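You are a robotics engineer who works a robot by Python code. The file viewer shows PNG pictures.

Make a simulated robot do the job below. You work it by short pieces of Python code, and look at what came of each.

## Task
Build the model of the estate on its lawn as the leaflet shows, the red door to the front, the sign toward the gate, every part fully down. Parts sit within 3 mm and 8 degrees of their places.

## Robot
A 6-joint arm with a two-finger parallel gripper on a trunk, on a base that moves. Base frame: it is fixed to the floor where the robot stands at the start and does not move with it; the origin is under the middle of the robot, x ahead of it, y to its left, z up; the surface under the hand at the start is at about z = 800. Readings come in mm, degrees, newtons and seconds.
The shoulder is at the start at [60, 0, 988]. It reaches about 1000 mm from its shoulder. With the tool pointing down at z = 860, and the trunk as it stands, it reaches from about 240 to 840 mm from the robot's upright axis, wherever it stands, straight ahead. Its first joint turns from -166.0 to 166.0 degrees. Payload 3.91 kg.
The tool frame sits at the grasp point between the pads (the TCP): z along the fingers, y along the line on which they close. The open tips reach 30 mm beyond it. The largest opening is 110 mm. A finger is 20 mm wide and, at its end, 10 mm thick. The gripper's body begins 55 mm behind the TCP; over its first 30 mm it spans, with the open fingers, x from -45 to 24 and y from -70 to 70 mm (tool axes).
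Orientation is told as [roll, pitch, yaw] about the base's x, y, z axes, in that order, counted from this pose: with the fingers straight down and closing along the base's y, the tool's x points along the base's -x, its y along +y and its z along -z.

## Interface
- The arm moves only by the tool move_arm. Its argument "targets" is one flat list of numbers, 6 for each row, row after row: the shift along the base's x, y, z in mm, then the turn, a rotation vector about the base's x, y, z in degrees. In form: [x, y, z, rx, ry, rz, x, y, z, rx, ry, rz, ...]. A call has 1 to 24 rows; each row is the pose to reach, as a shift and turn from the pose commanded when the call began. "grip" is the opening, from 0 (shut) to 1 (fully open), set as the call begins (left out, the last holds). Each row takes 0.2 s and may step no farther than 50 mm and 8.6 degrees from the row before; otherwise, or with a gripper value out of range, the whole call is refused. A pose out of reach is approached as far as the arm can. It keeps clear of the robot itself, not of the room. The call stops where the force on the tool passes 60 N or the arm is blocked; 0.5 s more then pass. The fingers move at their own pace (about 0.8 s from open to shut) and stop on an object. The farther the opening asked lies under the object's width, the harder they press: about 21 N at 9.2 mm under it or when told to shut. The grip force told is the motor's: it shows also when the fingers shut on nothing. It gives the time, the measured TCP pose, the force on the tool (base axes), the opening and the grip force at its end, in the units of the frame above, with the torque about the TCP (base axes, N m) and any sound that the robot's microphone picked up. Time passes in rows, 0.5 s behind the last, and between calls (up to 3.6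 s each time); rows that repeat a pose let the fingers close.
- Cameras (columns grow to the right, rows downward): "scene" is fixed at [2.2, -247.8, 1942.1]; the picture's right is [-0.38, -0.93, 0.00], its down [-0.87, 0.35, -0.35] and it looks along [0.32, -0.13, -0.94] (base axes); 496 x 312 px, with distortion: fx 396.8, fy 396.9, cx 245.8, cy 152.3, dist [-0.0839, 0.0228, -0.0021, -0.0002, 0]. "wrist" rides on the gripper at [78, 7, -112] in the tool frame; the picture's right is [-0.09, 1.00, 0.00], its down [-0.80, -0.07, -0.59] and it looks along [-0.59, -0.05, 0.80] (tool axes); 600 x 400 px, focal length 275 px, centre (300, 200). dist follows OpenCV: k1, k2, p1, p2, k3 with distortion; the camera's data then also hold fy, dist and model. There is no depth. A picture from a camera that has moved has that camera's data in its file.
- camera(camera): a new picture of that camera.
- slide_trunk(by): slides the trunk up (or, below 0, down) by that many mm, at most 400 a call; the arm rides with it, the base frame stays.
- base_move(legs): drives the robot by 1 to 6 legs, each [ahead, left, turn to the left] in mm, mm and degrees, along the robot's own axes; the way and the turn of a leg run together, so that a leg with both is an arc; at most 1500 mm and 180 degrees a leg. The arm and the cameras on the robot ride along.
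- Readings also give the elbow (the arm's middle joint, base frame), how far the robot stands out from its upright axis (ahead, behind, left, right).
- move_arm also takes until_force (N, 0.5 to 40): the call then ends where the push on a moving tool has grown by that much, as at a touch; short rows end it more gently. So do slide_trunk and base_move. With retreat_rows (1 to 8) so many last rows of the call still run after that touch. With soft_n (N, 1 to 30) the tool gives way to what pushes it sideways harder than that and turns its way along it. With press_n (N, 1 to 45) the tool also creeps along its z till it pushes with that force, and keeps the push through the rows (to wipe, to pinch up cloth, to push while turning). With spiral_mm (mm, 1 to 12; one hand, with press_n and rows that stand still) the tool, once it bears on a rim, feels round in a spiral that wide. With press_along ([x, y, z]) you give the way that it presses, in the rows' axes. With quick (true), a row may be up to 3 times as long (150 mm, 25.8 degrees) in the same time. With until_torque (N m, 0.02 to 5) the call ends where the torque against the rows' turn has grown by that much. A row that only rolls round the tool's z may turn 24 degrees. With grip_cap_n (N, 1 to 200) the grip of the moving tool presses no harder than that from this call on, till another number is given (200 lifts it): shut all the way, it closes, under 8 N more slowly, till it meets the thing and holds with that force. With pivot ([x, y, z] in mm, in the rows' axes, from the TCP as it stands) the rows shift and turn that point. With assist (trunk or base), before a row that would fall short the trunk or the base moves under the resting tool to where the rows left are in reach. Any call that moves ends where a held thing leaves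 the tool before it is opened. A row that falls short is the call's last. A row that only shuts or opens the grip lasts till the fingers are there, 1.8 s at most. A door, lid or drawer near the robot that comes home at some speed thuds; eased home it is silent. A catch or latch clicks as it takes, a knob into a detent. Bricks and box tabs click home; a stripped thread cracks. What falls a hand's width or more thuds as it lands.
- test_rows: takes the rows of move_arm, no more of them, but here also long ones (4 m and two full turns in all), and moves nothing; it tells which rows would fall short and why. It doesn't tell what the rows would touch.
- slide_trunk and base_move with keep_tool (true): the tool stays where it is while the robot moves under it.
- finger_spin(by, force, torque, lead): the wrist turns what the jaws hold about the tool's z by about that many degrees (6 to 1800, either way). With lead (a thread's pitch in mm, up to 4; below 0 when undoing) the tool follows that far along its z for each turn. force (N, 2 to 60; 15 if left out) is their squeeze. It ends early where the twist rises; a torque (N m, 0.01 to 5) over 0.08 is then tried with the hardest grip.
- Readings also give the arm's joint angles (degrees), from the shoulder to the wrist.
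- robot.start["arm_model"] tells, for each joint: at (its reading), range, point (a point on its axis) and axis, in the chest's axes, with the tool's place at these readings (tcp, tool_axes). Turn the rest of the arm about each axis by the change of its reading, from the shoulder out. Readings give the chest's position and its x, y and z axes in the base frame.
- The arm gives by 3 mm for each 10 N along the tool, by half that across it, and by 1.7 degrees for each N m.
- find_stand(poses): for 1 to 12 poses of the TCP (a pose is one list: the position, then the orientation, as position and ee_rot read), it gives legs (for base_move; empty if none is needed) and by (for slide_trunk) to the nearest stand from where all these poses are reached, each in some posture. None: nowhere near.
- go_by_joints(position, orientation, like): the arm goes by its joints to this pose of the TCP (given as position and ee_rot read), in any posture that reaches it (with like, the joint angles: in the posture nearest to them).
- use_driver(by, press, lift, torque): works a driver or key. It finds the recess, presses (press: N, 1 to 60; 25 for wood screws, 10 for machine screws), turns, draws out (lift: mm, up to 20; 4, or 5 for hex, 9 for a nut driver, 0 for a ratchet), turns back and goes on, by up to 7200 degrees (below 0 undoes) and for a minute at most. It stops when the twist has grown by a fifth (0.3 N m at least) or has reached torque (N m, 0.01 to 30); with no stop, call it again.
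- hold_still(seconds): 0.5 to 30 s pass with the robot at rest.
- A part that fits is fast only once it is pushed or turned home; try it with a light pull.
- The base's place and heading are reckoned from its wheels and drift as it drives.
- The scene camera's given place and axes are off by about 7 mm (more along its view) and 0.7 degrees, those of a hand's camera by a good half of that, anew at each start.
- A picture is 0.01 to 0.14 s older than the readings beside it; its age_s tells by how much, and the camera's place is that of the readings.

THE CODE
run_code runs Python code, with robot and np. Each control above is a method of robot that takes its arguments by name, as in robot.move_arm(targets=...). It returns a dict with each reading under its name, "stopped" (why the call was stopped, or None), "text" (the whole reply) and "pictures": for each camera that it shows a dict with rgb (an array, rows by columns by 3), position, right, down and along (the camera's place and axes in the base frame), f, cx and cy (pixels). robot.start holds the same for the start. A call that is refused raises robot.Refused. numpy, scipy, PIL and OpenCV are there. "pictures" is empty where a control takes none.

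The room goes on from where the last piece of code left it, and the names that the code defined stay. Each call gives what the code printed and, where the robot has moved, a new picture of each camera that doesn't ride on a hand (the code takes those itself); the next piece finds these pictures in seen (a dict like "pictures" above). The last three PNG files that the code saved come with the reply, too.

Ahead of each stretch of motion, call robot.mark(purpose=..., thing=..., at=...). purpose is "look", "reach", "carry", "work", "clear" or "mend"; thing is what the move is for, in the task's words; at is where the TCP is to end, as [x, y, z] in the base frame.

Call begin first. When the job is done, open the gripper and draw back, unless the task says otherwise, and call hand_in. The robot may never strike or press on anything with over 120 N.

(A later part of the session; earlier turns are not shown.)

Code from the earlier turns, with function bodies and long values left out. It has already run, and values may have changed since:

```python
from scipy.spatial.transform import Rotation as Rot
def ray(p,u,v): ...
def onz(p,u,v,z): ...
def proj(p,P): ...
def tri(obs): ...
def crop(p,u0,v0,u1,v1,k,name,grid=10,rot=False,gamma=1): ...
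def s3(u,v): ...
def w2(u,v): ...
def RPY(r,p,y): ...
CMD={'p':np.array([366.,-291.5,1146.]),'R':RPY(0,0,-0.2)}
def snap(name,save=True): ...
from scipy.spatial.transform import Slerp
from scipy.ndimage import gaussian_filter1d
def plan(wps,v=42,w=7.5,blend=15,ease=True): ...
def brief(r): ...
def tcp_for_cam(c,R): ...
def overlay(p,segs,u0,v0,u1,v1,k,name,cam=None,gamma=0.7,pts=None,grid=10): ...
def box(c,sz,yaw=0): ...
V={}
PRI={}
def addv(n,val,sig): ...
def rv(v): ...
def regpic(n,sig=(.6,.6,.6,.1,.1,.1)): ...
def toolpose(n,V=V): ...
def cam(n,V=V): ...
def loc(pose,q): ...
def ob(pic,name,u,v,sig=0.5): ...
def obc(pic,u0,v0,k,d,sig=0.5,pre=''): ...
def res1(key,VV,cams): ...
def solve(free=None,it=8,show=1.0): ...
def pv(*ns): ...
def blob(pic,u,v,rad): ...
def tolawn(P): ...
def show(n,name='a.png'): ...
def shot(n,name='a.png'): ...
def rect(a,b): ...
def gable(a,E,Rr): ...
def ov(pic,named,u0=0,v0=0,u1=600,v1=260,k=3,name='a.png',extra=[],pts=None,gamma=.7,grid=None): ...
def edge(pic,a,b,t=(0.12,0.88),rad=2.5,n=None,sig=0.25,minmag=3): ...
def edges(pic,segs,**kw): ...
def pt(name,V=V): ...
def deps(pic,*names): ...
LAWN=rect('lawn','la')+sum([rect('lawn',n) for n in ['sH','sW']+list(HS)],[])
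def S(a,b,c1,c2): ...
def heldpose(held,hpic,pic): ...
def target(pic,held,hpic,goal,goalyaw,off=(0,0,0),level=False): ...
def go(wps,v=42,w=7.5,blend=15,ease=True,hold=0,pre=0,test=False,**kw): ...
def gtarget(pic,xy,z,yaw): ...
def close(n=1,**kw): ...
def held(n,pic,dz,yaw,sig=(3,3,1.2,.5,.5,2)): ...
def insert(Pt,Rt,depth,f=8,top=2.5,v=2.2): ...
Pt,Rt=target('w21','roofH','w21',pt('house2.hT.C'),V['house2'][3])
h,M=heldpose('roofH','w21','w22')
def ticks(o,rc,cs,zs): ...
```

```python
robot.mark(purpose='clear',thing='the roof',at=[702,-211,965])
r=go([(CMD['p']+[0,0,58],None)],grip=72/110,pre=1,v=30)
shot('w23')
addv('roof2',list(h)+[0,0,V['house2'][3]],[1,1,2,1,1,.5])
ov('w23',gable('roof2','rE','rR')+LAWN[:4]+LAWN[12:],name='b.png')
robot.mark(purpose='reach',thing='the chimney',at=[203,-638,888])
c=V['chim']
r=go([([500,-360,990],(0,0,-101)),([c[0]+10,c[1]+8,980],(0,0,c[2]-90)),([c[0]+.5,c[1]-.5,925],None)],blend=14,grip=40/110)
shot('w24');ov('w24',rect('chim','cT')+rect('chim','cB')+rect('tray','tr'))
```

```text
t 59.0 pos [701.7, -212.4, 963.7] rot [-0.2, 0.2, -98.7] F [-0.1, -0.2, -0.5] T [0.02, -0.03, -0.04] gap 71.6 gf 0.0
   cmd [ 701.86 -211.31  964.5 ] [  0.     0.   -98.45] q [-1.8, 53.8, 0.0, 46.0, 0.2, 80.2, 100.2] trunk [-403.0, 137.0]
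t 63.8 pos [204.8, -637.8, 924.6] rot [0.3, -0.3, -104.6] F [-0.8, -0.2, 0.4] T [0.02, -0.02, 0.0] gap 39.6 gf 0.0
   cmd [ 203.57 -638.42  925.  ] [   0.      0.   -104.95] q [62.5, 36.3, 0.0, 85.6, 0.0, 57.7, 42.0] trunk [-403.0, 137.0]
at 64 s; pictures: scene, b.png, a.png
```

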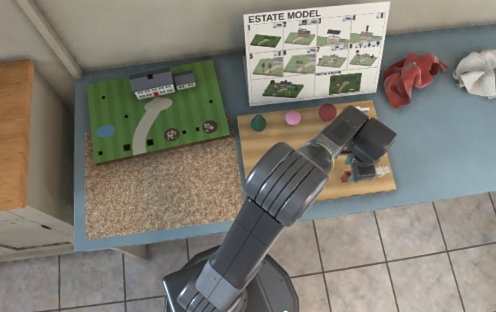

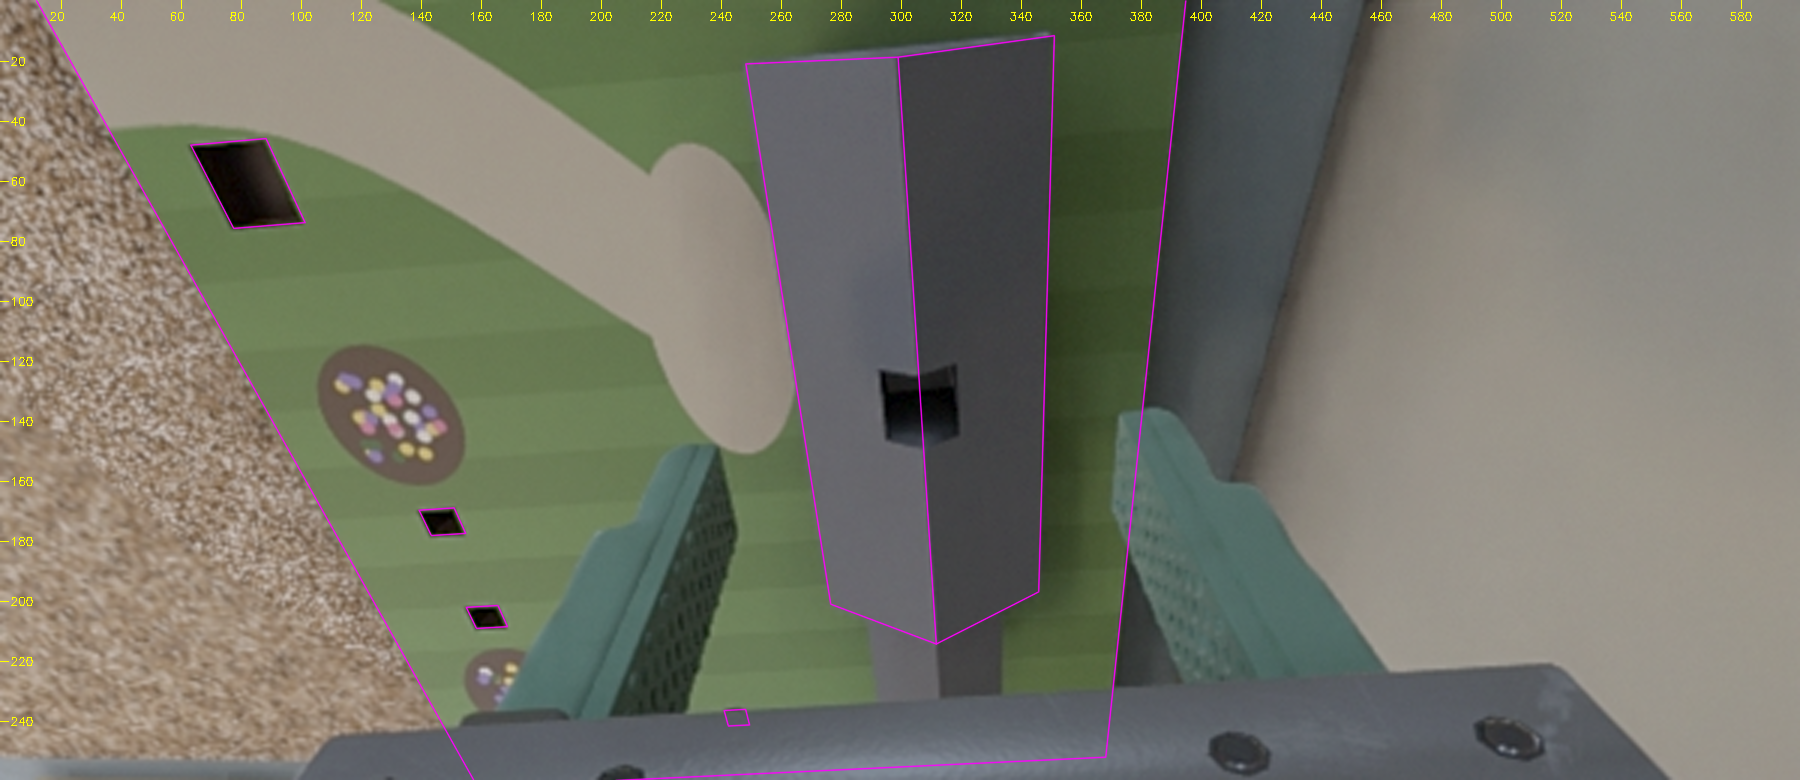

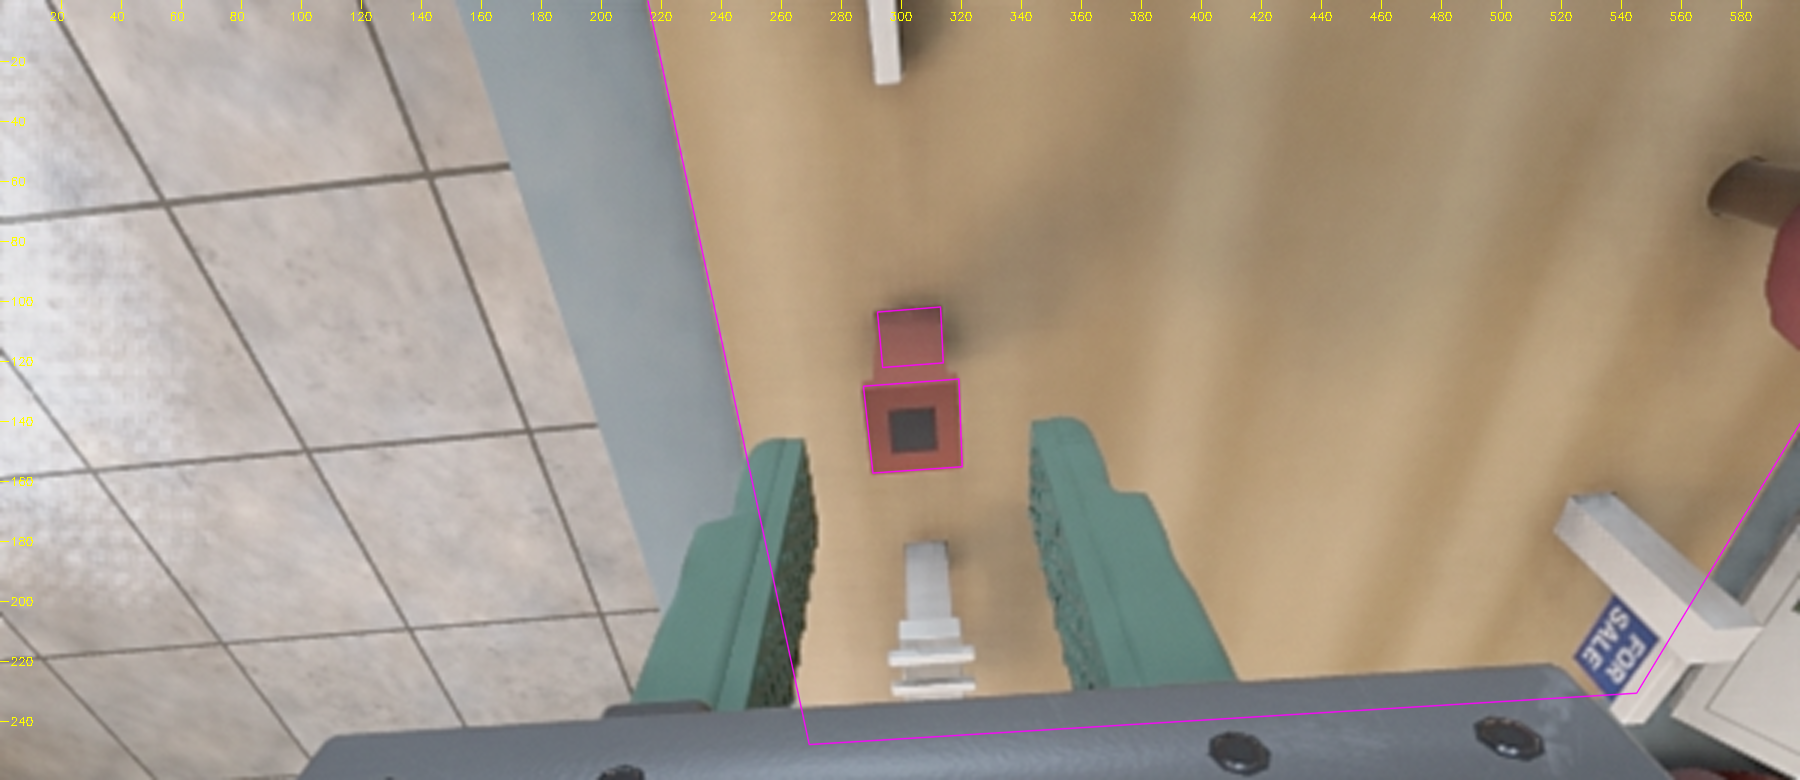

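```python
PRI['chim']=(np.array([203,-638,-14.55]),np.array([30,30,.3]))
for k in range(2):
    edges('w23',rect('lawn','sPR')+rect('lawn','sA1')+rect('lawn','sA2'),t=(.2,.8),rad=2)
    edges('w23',[S('lawn','la','BL','BR')],t=(.37,.53),rad=2)
    o='roof2'
    edges('w23',gable(o,'rE','rR')[:3]+[(o+'.rE.FR',o+'.rR.R'),(o+'.rE.BR',o+'.rR.R'),(o+'.rE.BL',o+'.rR.L'),S(o,'rH','FL','FR'),S(o,'rH','BL','BR')],rad=2)
    edges('w24',[S('chim','cT','FL','FR'),S('chim','cT','FR','BR'),S('chim','cT','BL','BR')],rad=2)
    edges('w24',[S('tray','tr','FL','FR')],t=(.4,.72),rad=2)
    solve(show=1.7)
pv('he','tray','roof2','house2','chim','cT','d_w23','d_w24')
Pt,Rt=gtarget('w24',V['chim'],V['tray'][2]+V['cT'][2]+16,V['chim'][2]-90)
r=go([(Pt,Rt)],v=20)
if not r['stopped'] and abs(r['ft_force'][2])<3:
    r=close()
shot('w25');ov('w25',rect('chim','cT')+rect('chim','cB'),230,90,390,220,8)
```

```text
rms 0.4810594369773108
   ('w0', 'roof.rE.BL') [-1.72  0.55]
rms 0.481109586623354
   ('w0', 'roof.rE.BL') [-1.72  0.55]
he [-4.27 -4.65  2.77  0.08  0.05 -0.33] +- [0.34 0.23 0.7  0.06 0.07 0.06]
tray [ 316.92 -595.62  815.81  -14.52] +- [0.43 0.59 0.65 0.11]
roof2 [ 702.11 -210.63  873.41    0.02    0.21   -8.72] +- [0.29 0.39 0.77 0.39 0.27 0.15]
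house2 [ 701.65 -211.23  812.46   -8.88] +- [0.28 0.38 0.68 0.16]
chim [ 202.98 -637.94  -14.64] +- [0.34 0.34 0.26]
cT [19.69 19.92 55.67] +- [0.14 0.32 0.68]
d_w23 [ 0.09  0.09 -0.37 -0.01 -0.02 -0.03] +- [0.32 0.34 0.3  0.07 0.08 0.06]
d_w24 [ 0.16  0.07 -0.34  0.   -0.    0.  ] +- [0.33 0.39 0.52 0.1  0.1  0.1 ]
cmd-actual [-0.5  -0.92  1.17] dyaw 0.17575013313623344 -> [ 202.48 -638.86  888.64]
t 65.1 pos [202.5, -638.2, 888.5] rot [0.2, 0.0, -104.7] F [0.1, -0.4, 0.1] T [-0.03, -0.02, -0.01] gap 39.6 gf 0.1
   cmd [ 202.48 -638.86  888.64] [   0.      0.   -104.81] q [62.8, 39.8, 0.0, 87.1, 0.0, 53.0, 41.7] trunk [-403.0, 137.0]
t 65.8 pos [202.2, -637.9, 888.8] rot [0.2, 0.0, -104.7] F [-0.5, -0.6, 0.2] T [0.06, 0.0, -0.01] gap 19.0 gf 21.6
   > mean force: [0.04, -0.17, 0.0]
   cmd [ 202.48 -638.86  888.64] [   0.      0.   -104.81] q [62.8, 39.7, 0.0, 87.1, 0.1, 53.1, 41.7] trunk [-403.0, 137.0]
at 66 s; pictures: scene, a.png
```

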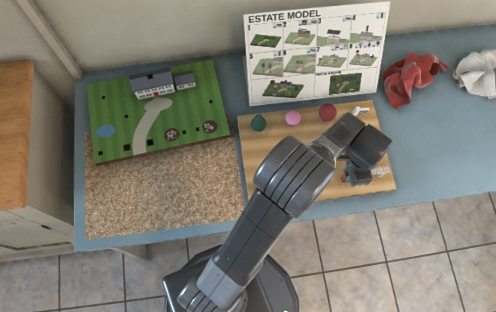

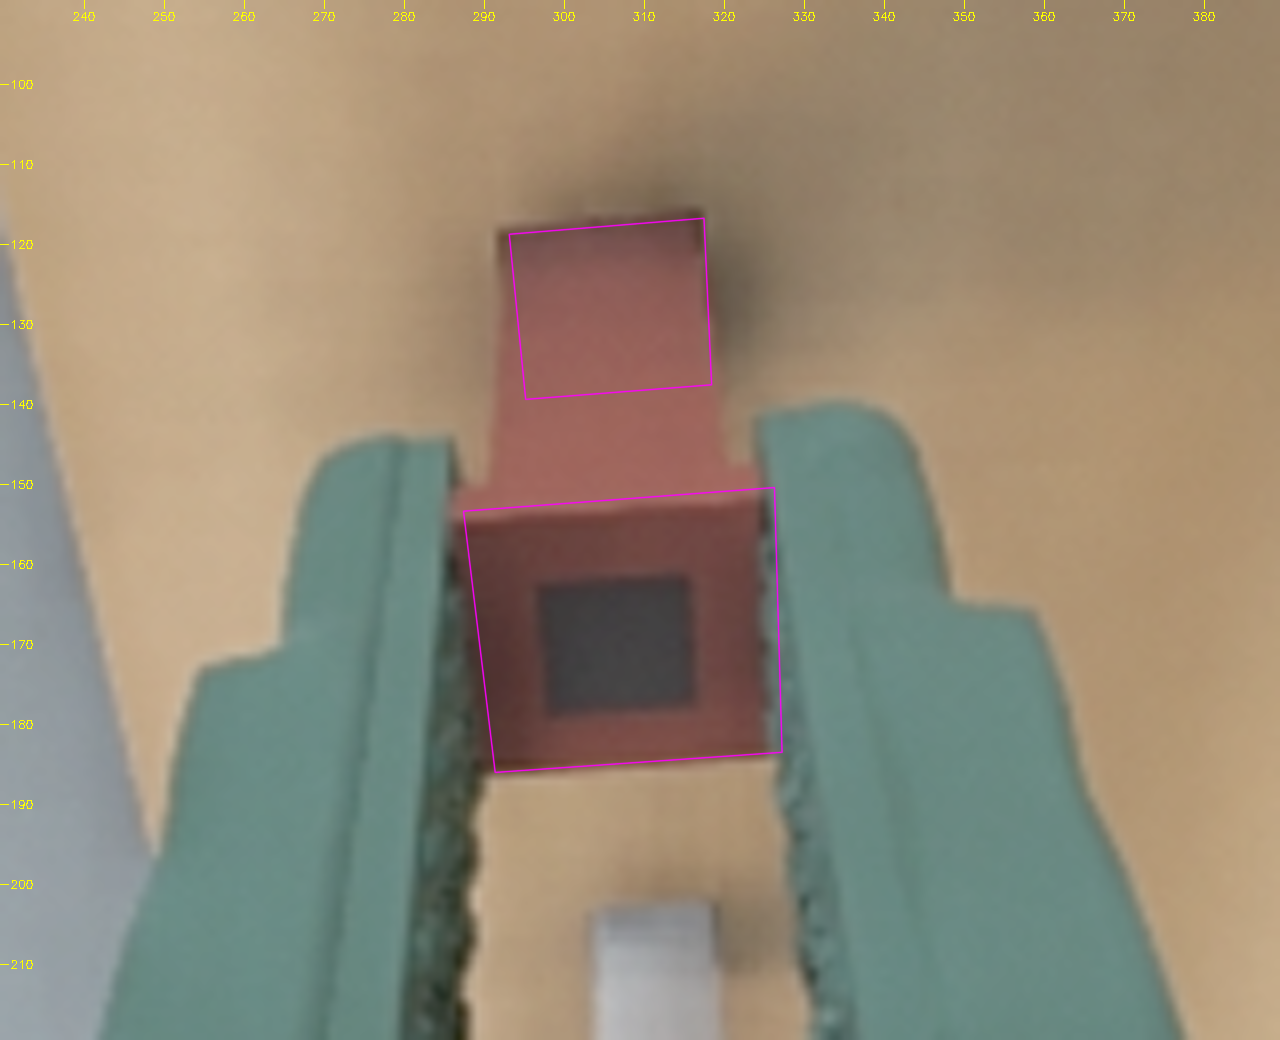

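```python
def plan(wps,v=42,w=7.5,blend=15,ease=True):
    P=[CMD['p']]+[np.array(a[0],float) for a in wps]
    vs=[a[2] if len(a)>2 else v for a in wps]
    Rs=[CMD['R']]
    for a in wps:
        b=a[1];Rs.append(Rs[-1] if b is None else (b if isinstance(b,Rot) else RPY(*b)))
    L=[max(np.linalg.norm(P[i+1]-P[i])/vs[i],np.degrees((Rs[i+1]*Rs[i].inv()).magnitude())/w,1e-3) for i in range(len(wps))]
    T=np.r_[0,np.cumsum(L)]
    t=np.linspace(0,T[-1],1001)
    pp=np.stack([np.interp(t,T,[q[k] for q in P]) for k in range(3)],1)
    rv_=(Slerp(T,Rot.concatenate(Rs))(np.clip(t,0,T[-1]))*Rs[0].inv()).as_rotvec(degrees=True)
    X=np.c_[pp-P[0],rv_]
    if len(wps)>1 and blend:
        sg=blend/v/T[-1]*1000; n=min(int(4*sg)+1,1000)
        E=np.r_[2*X[0]-X[n:0:-1],X,2*X[-1]-X[-2:-n-2:-1]]
        X=gaussian_filter1d(E,sg,axis=0,mode='nearest')[n:n+1001]
        X[-1]=np.r_[pp[-1]-P[0],rv_[-1]]
    N=int(np.ceil(T[-1]+(1.5 if ease else 0)))
    tt=np.linspace(0,N,2001); ta=min(1.5,N/2)
    vel=np.minimum(1,np.minimum(tt,N-tt)/ta) if ease else np.ones_like(tt)
    c=np.cumsum(vel); c=(c-c[0])/(c[-1]-c[0])
    u=np.interp(np.arange(1,N+1),tt,c)*1000
    rows=np.stack([np.interp(u,np.arange(1001),X[:,k]) for k in range(6)],1)
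    return rows,P[-1],Rs[-1]
def up(dz): return CMD['p']+[0,0,dz]
c=pt('roof2.rHR.C');print(c)
robot.mark(purpose='carry',thing='the chimney',at=[float(c[0]),float(c[1]),945])
r=go([(up(28),None,14),([215,-628,1005],None),([c[0]-8,c[1]-7,1030],(0,0,-98.8)),([c[0],c[1],1002],None,25)],blend=14,v=45)
shot('w26');ov('w26',gable('roof2','rE','rR')+LAWN[:4]+LAWN[12:]);ov('w26',[],250,90,370,200,9,'b.png',gamma=.55)
```

```text
[ 702.23 -210.64  907.32]
t 71.0 pos [701.7, -210.5, 1000.6] rot [-0.3, 0.0, -98.7] F [0.0, -0.2, -0.2] T [0.0, 0.01, -0.01] gap 19.0 gf 20.4
   cmd [ 702.23 -210.64 1002.  ] [  0.    0.  -98.8] q [-2.0, 52.3, 0.0, 42.9, 0.0, 84.9, 100.5] trunk [-403.0, 137.0]
at 71 s; pictures: scene, a.png, b.png
```

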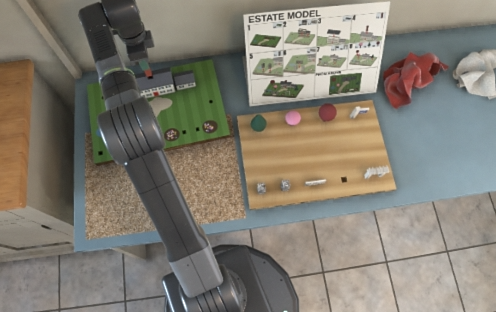

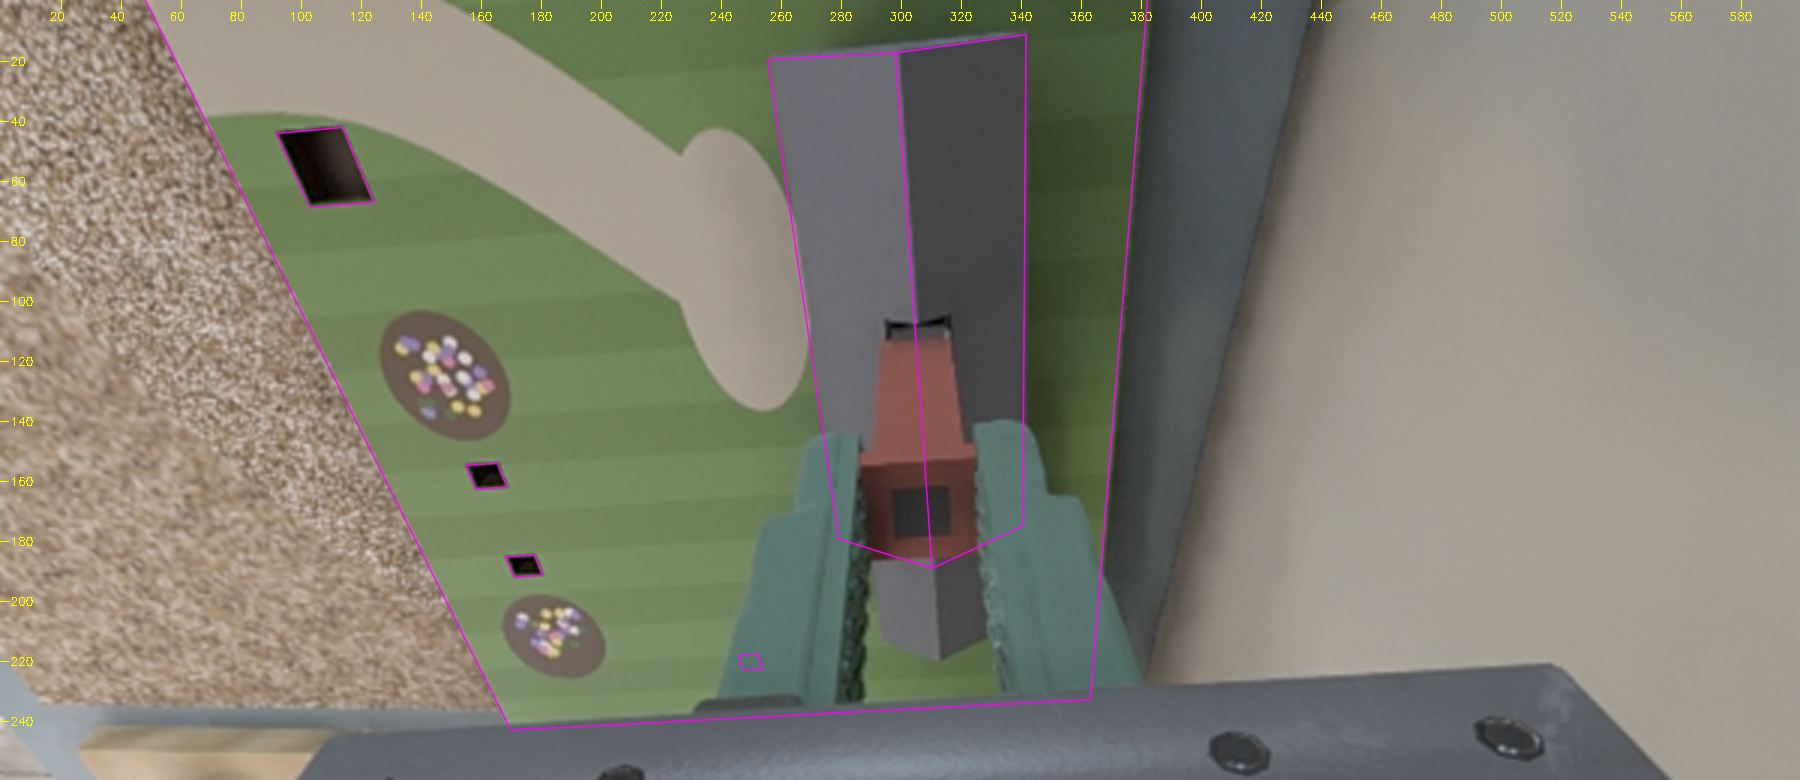

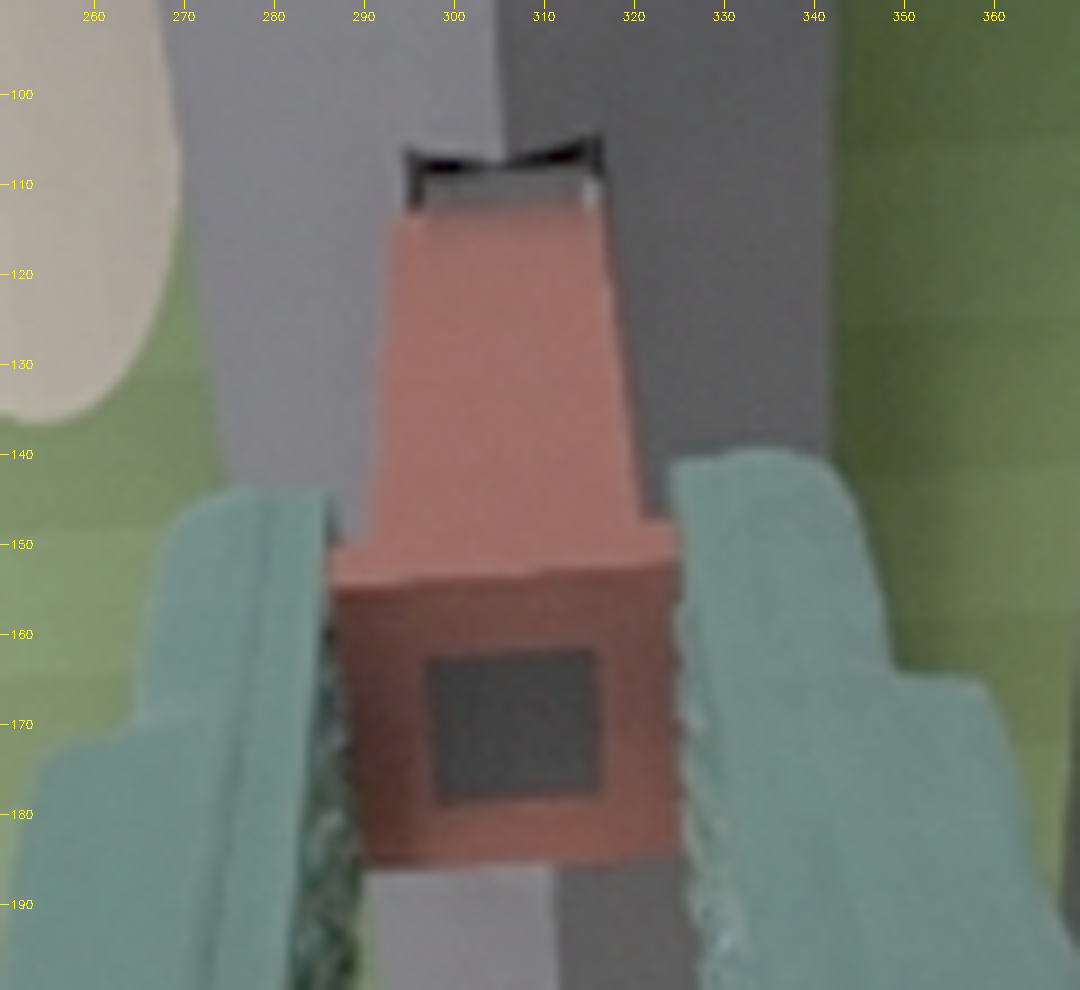

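```python
held('chimH','w26',toolpose('w25')[0][2]-V['tray'][2],-8.8,sig=(3,3,.8,.5,.5,.7))
addv('cE',[15.7,15.7,-12],[.3,.3,2]);addv('cU',[15.7,15.7,50],[.3,.3,1e-6]);addv('cF',[10,10,56],[1,1,.7])
obc('w26',250,90,9,{'chimH.cE.FL':(393,219),'chimH.cE.BL':(604,208)},.7)
for k in range(2):
    o='roof2'
    edges('w26',rect('lawn','sPR')+rect('lawn','sA1')+rect('lawn','sA2'),t=(.2,.8),rad=2)
    edges('w26',gable(o,'rE','rR')[:2],t=(.05,.65),rad=2);edges('w26',[S(o,'rR','L','R')],t=(.05,.4),rad=2);edges('w26',[(o+'.rE.BL',o+'.rR.L')],rad=2)
    edges('w26',rect('chimH','cF')+[S('chimH','cT','FL','BL'),S('chimH','cT','FR','BR')],t=(.2,.8),rad=2)
    edges('w24',rect('chim','cF'),t=(.2,.8),rad=2)
    edges('w26',[('chimH.cE.FL','chimH.cU.FL'),('chimH.cE.BL','chimH.cU.BL')],rad=2)
    solve(show=1.75)
obc('w26',250,90,9,{'roof2.rH.FL':(404,149),'roof2.rH.BL':(604,133)},.5);solve(show=1.75)
pv('roof2','chimH','cE','cU','cF','d_w26')
Pt,Rt=target('w26','chimH','w26',pt('roof2.rHR.C'),V['roof2'][5],off=(0,0,V['cE'][2]))
```

```text
rms 0.5164010034485458
   ('w26', 'roof2.rE.FL', 'roof2.rE.FR') [ 0.07  2.53 -0.31 -0.04 -0.17]
rms 0.47633744023485114
rms 0.4761720934230832
roof2 [ 702.28 -210.69  873.35    0.03    0.18   -8.72] +- [0.25 0.35 0.69 0.33 0.23 0.13]
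chimH [ 701.63 -209.98  928.33   -0.06    0.     -8.97] +- [0.32 0.62 0.67 0.38 0.19 0.56]
cE [16.   15.66 -9.59] +- [0.23 0.3  1.4 ]
cU [16.01 15.74 50.  ] +- [0.23 0.3  0.  ]
cF [ 9.98 10.08 55.97] +- [0.11 0.13 0.47]
d_w26 [-0.63 -0.06 -0.49 -0.05  0.01  0.03] +- [0.29 0.31 0.36 0.07 0.07 0.06]
goal - part [  0.75  -0.71 -11.49] dyaw 0.24207676991898985 part rpy [-0.06 -0.   -8.97]
target [ 702.98 -211.36  990.51] [  0.     0.   -98.56]
at 71 s; pictures: none, as the robot has not moved
```

```python
r=go([(Pt+[0,0,4],Rt,4),(Pt+[0,0,-8],None,2.5),(Pt+[0,0,-36],None,4.5),(Pt+[0,0,-56],None,2.5)],v=4,blend=0,until_force=8)
print('sank',Pt[2]-CMD['p'][2])
shot('w27');ov('w27',gable('roof2','rE','rR'),220,90,400,230,7,'b.png',gamma=.55)
```

```text
t 76.0 pos [702.8, -211.6, 942.2] rot [-0.3, 0.1, -98.7] F [0.5, 0.5, 0.7] T [0.03, -0.01, 0.0] gap 19.0 gf 21.1
   > stopped in row 22: the force on the tool changed by as much as was asked; the commanded pose now lies on the row's line, as far along as the tool got
   cmd [ 702.98 -211.36  941.4 ] [  0.     0.   -98.56] q [-1.9, 55.1, 0.0, 47.3, 0.1, 77.8, 100.4] trunk [-403.0, 137.0]
sank 49.113118806449506
at 76 s; pictures: scene, a.png, b.png
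```

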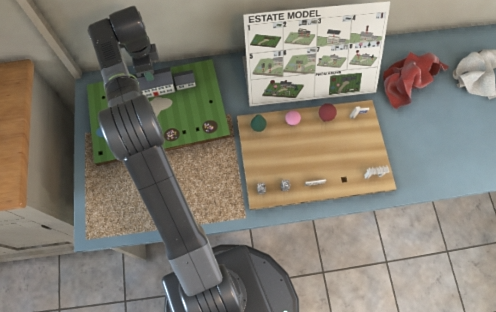

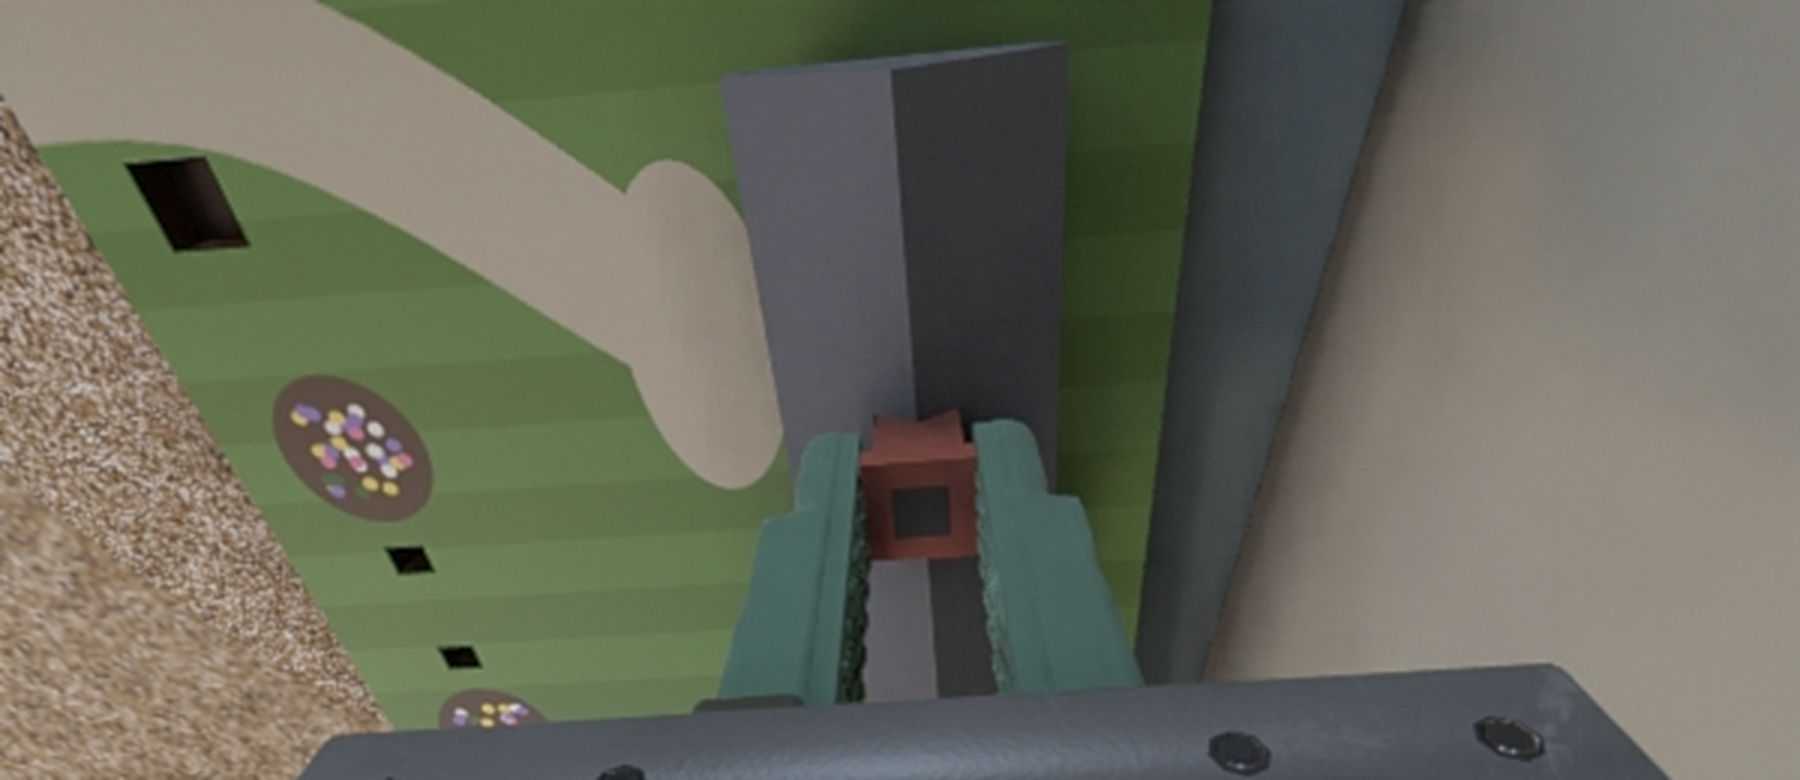

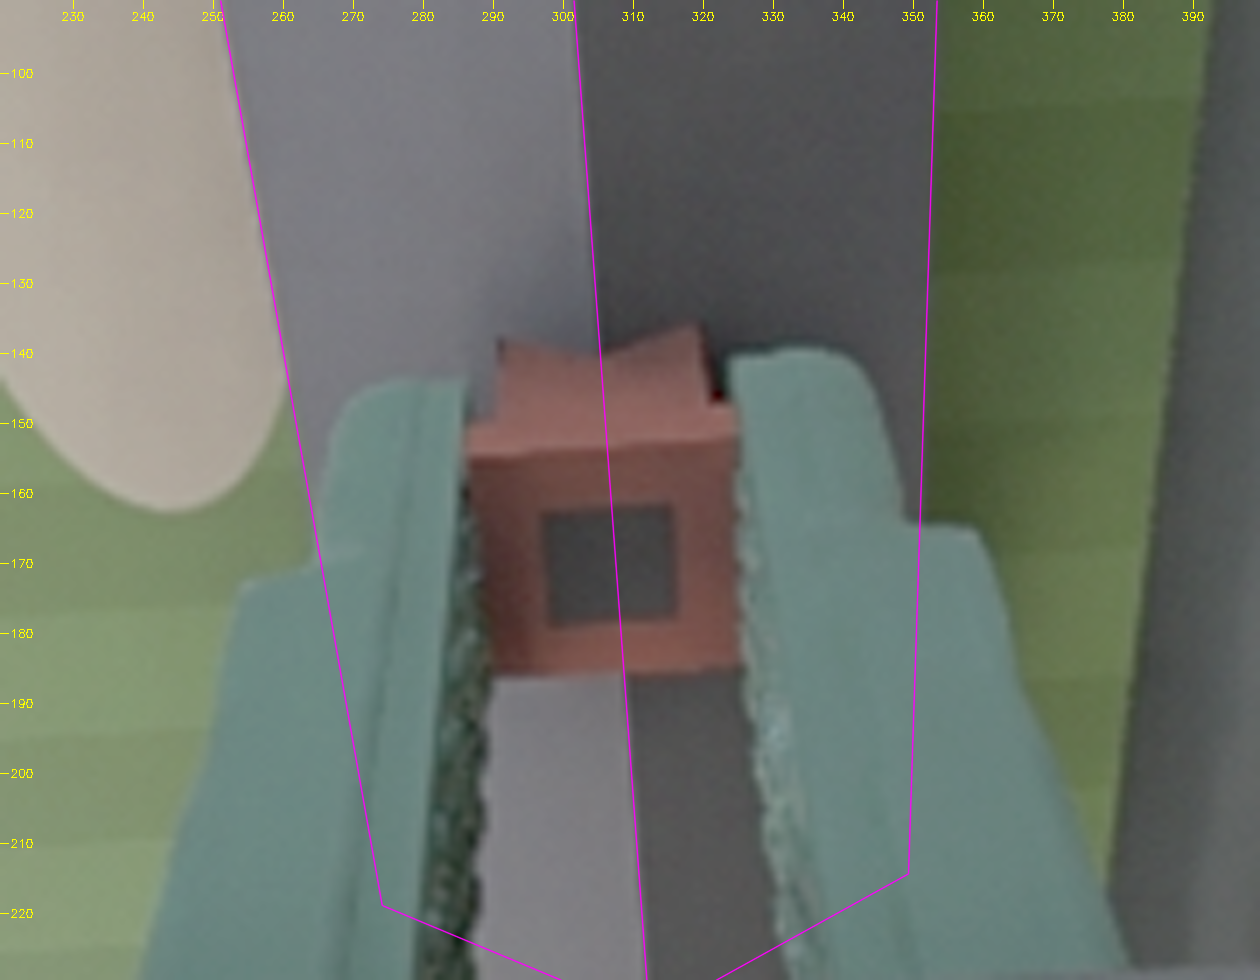

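```python
q=pt('house.hH.R')
for d in (10,12,14,16): print(d,proj(cam('w13'),q-[0,0,d]),proj(cam('w15'),pt('houseH.hH.R')-[0,0,d]))
h,M=heldpose('chimH','w26','w27');print('chimney bottom below house floor',V['house2'][2]+V['hH'][2]-(h[2]+V['cE'][2]))
addv('p2',[248,-465,-14.5],[20,20,.4]);addv('pT',[20,20,48],[1,1,15]);addv('pB',[20.5,20.5,0],[1,1,1e-6])
obc('w19',0,0,3,{'pT.FL':(390,204),'pT.BL':(498,193),'pT.BR':(541,308),'pT.FR':(441,318),'pB.BL':(587,148),'pB.BR':(615,247),'pB.FL':(494,154)},.8,pre='p2.')
obc('w20',0,0,3,{'pT.FL':(129,293),'pT.BL':(294,281),'pT.BR':(372,438),'pT.FR':(226,451),'pB.BL':(468,195),'pB.BR':(517,328),'pB.FL':(340,205)},.8,pre='p2.')
solve(show=1.75);pv('p2','pT','pB')
z=V['tray'][2]+V['pT'][2]
a=proj(cam('S0'),pt('p2.pT.C'))[0];print((a-[232,95]+.5)*8)
p1=onz(cam('S0'),a[0]+(237-430)/8,a[1]+(746-724)/8,z);print(p1)
```

```text
10 [[306.56 147.43]] [[307.17 180.48]]
12 [[306.5  146.13]] [[307.09 178.58]]
14 [[306.45 144.85]] [[307.02 176.72]]
16 [[306.4  143.59]] [[306.95 174.9 ]]
chimney bottom below house floor 11.831287410819982
rms 0.4790324292946086
p2 [ 248.66 -464.01  -14.44] +- [0.43 0.35 0.29]
pT [19.42 19.56 45.83] +- [0.26 0.23 0.4 ]
pB [20.78 20.87  0.  ] +- [0.37 0.33 0.  ]
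[432.23 705.86]
[ 267.08 -397.48  861.48]
at 76 s; pictures: none, as the robot has not moved
```

```python
robot.mark(purpose='clear',thing='the chimney',at=[703,-211,980])
r=go([(up(38),None)],grip=40/110,pre=1,v=30)
shot('w28','b.png')
robot.mark(purpose='reach',thing='the first gate pillar',at=[266,-397,872])
addv('p1',[266.3,-396.5,-14.5],[20,20,.4])
r=go([([285,-388,975],(0,0,-104.5)),([266.5,-397,920],None)],blend=16)
shot('w29');ov('w29',rect('p1','pT')+rect('p2','pT'),220,70,400,250,6,'c.png')
```

```text
t 77.7 pos [702.3, -211.9, 978.4] rot [0.1, -0.1, -98.6] F [0.5, -0.1, -0.2] T [0.05, 0.0, -0.02] gap 39.9 gf 0.0
   cmd [ 702.98 -211.36  979.4 ] [  0.     0.   -98.56] q [-1.9, 53.1, 0.0, 45.0, -0.1, 81.7, 100.5] trunk [-403.0, 137.0]
t 81.6 pos [262.3, -398.5, 920.3] rot [0.1, -0.2, -104.4] F [0.3, 0.0, 0.1] T [-0.01, -0.04, 0.0] gap 39.9 gf 0.0
   cmd [ 266.5 -397.   920. ] [   0.     0.  -104.5] q [33.3, 18.8, 0.0, 115.1, -0.2, 46.0, 71.1] trunk [-403.0, 137.0]
at 82 s; pictures: scene, b.png, a.png, c.png
```

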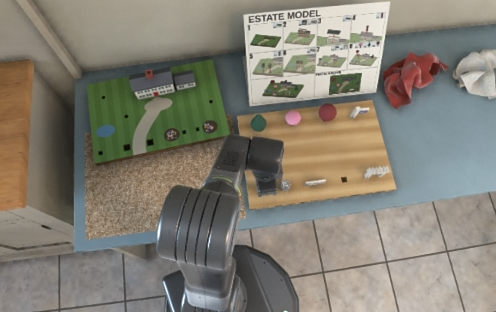

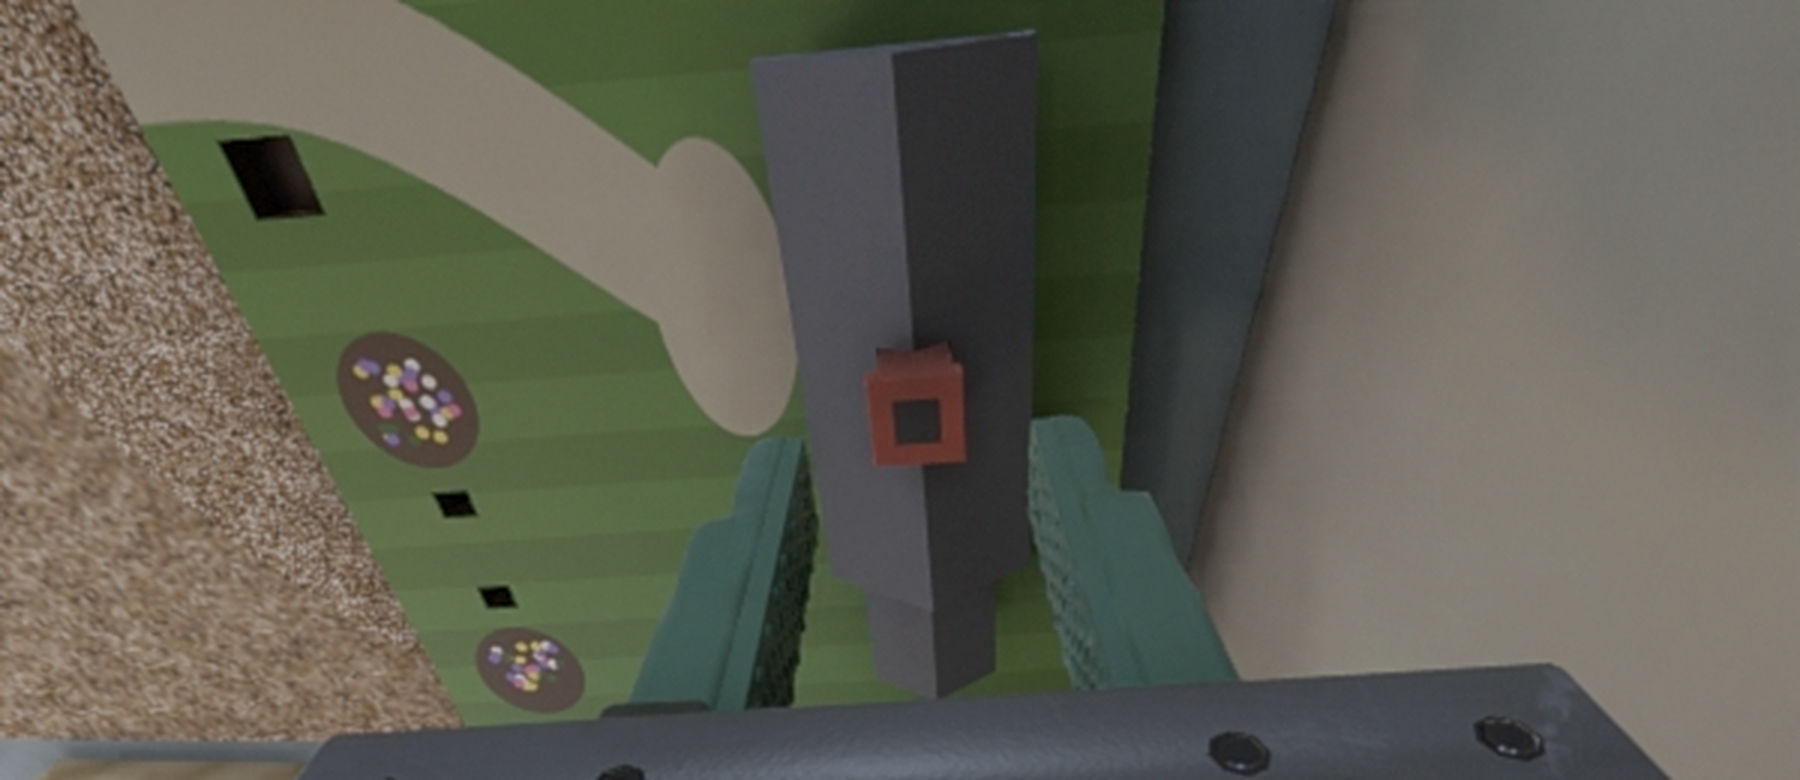

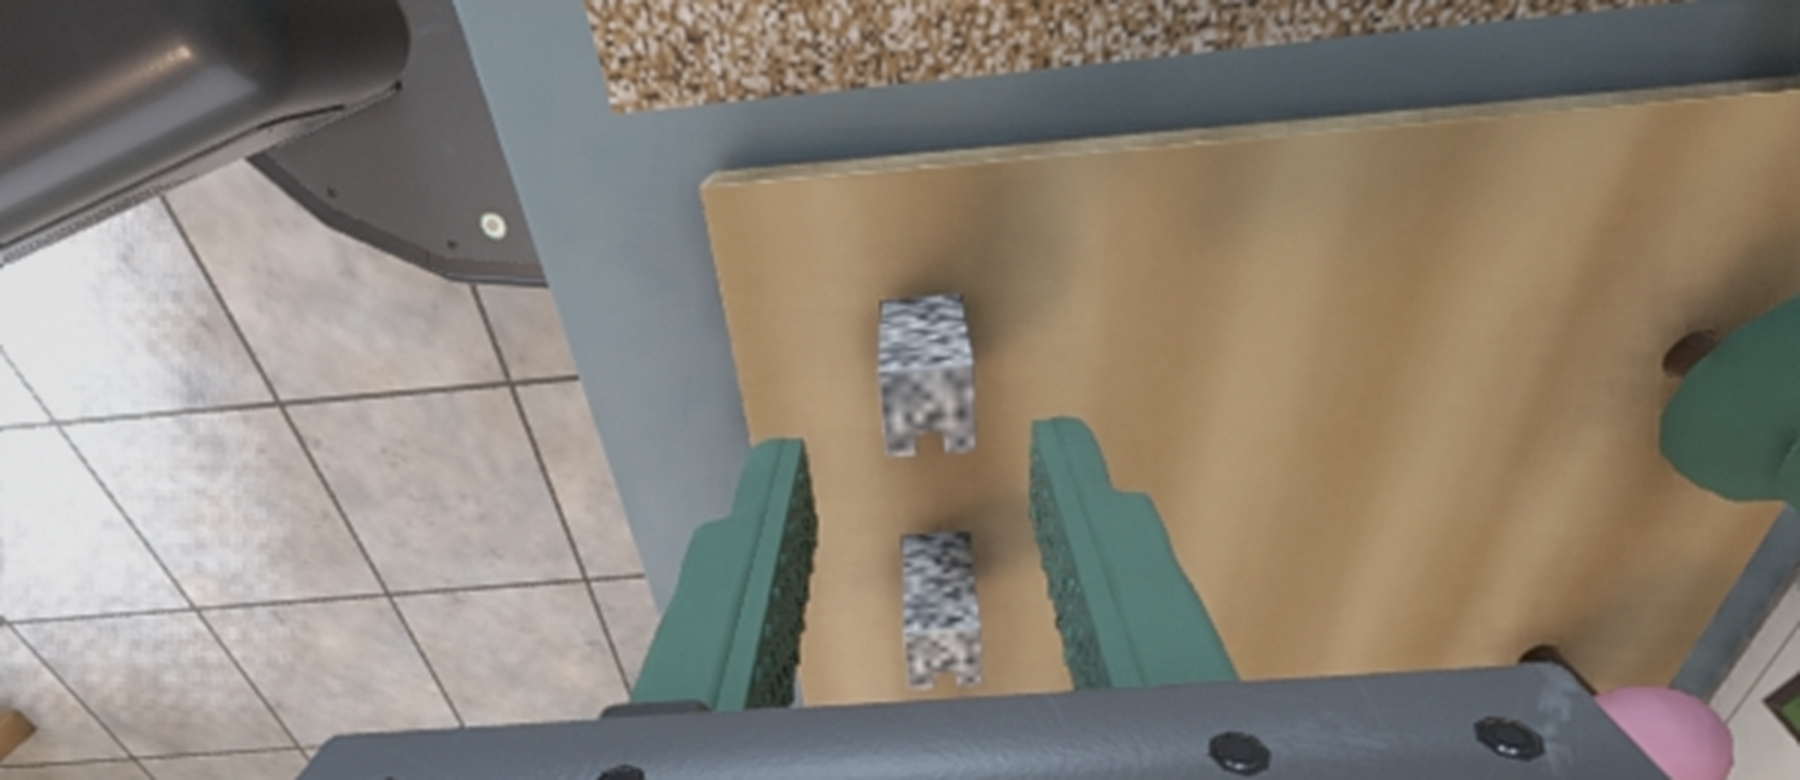

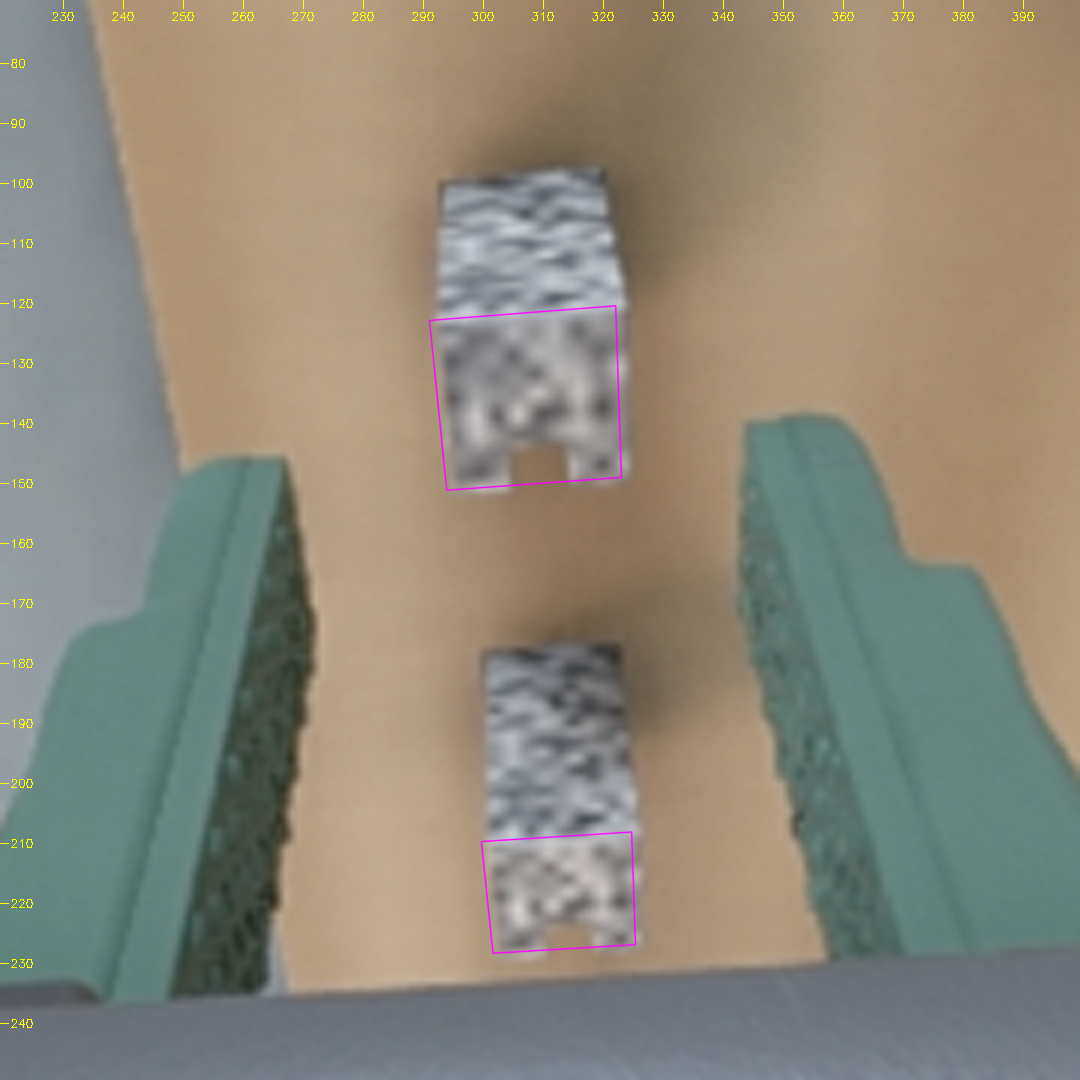

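```python
obc('w29',220,70,6,{'p1.pT.FL':(437,321),'p1.pT.BL':(626,307),'p1.pT.BR':(631,479),'p1.pT.FR':(452,494),'p1.pB.FL':(437,180),'p1.pB.BL':(606,165),'p2.pB.FL':(481,651),'p2.pB.BL':(623,642),'p2.pT.FR':(498,957),'p2.pT.BR':(642,948)},.6)
solve(show=1.75)
edges('w29',[S('p1','pT','FL','FR'),S('p1','pT','BL','BR')],rad=1.5)
edges('w29',[S('tray','tr','FL','FR')],t=(.02,.16),rad=2.5)
solve(show=1.75);pv('p1','p2','pT','d_w29')
Pt,Rt=gtarget('w29',V['p1'],V['tray'][2]+V['pT'][2]+10,V['p1'][2]-90)
r=go([(Pt,Rt)],v=22)
if not r['stopped'] and abs(r['ft_force'][2])<3:
    r=close()
shot('w30');ov('w30',rect('p1','pT')+rect('p1','pB'),230,90,390,220,8)
```

```text
rms 0.4781535469362747
rms 0.4786981455824963
p1 [ 266.42 -396.36  -14.46] +- [0.37 0.45 0.34]
p2 [ 248.76 -464.1   -14.48] +- [0.36 0.33 0.28]
pT [19.33 19.6  45.91] +- [0.14 0.2  0.35]
d_w29 [-0.68  0.45 -0.17  0.02  0.05  0.01] +- [0.37 0.46 0.5  0.1  0.09 0.1 ]
cmd-actual [ 2.49 -0.44  0.67] dyaw 0.03985062604201062 -> [ 268.91 -396.79  872.28]
t 82.8 pos [268.0, -396.2, 871.6] rot [0.0, -0.1, -104.4] F [0.0, -0.2, -0.2] T [0.01, 0.01, 0.01] gap 39.9 gf 0.0
   cmd [ 268.91 -396.79  872.28] [   0.     0.  -104.5] q [32.9, 26.1, 0.0, 117.2, -0.2, 36.6, 71.5] trunk [-403.0, 137.0]
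t 83.8 pos [266.4, -395.8, 871.5] rot [-0.2, 0.0, -104.4] F [-2.6, 1.6, -0.1] T [0.06, 0.12, -0.01] gap 19.3 gf 21.1
   > mean force: [-0.82, 0.3, 0.22]
   cmd [ 268.91 -396.79  872.28] [   0.     0.  -104.5] q [32.8, 26.2, 0.0, 117.3, -0.2, 36.7, 71.6] trunk [-403.0, 137.0]
at 84 s; pictures: scene, a.png
```

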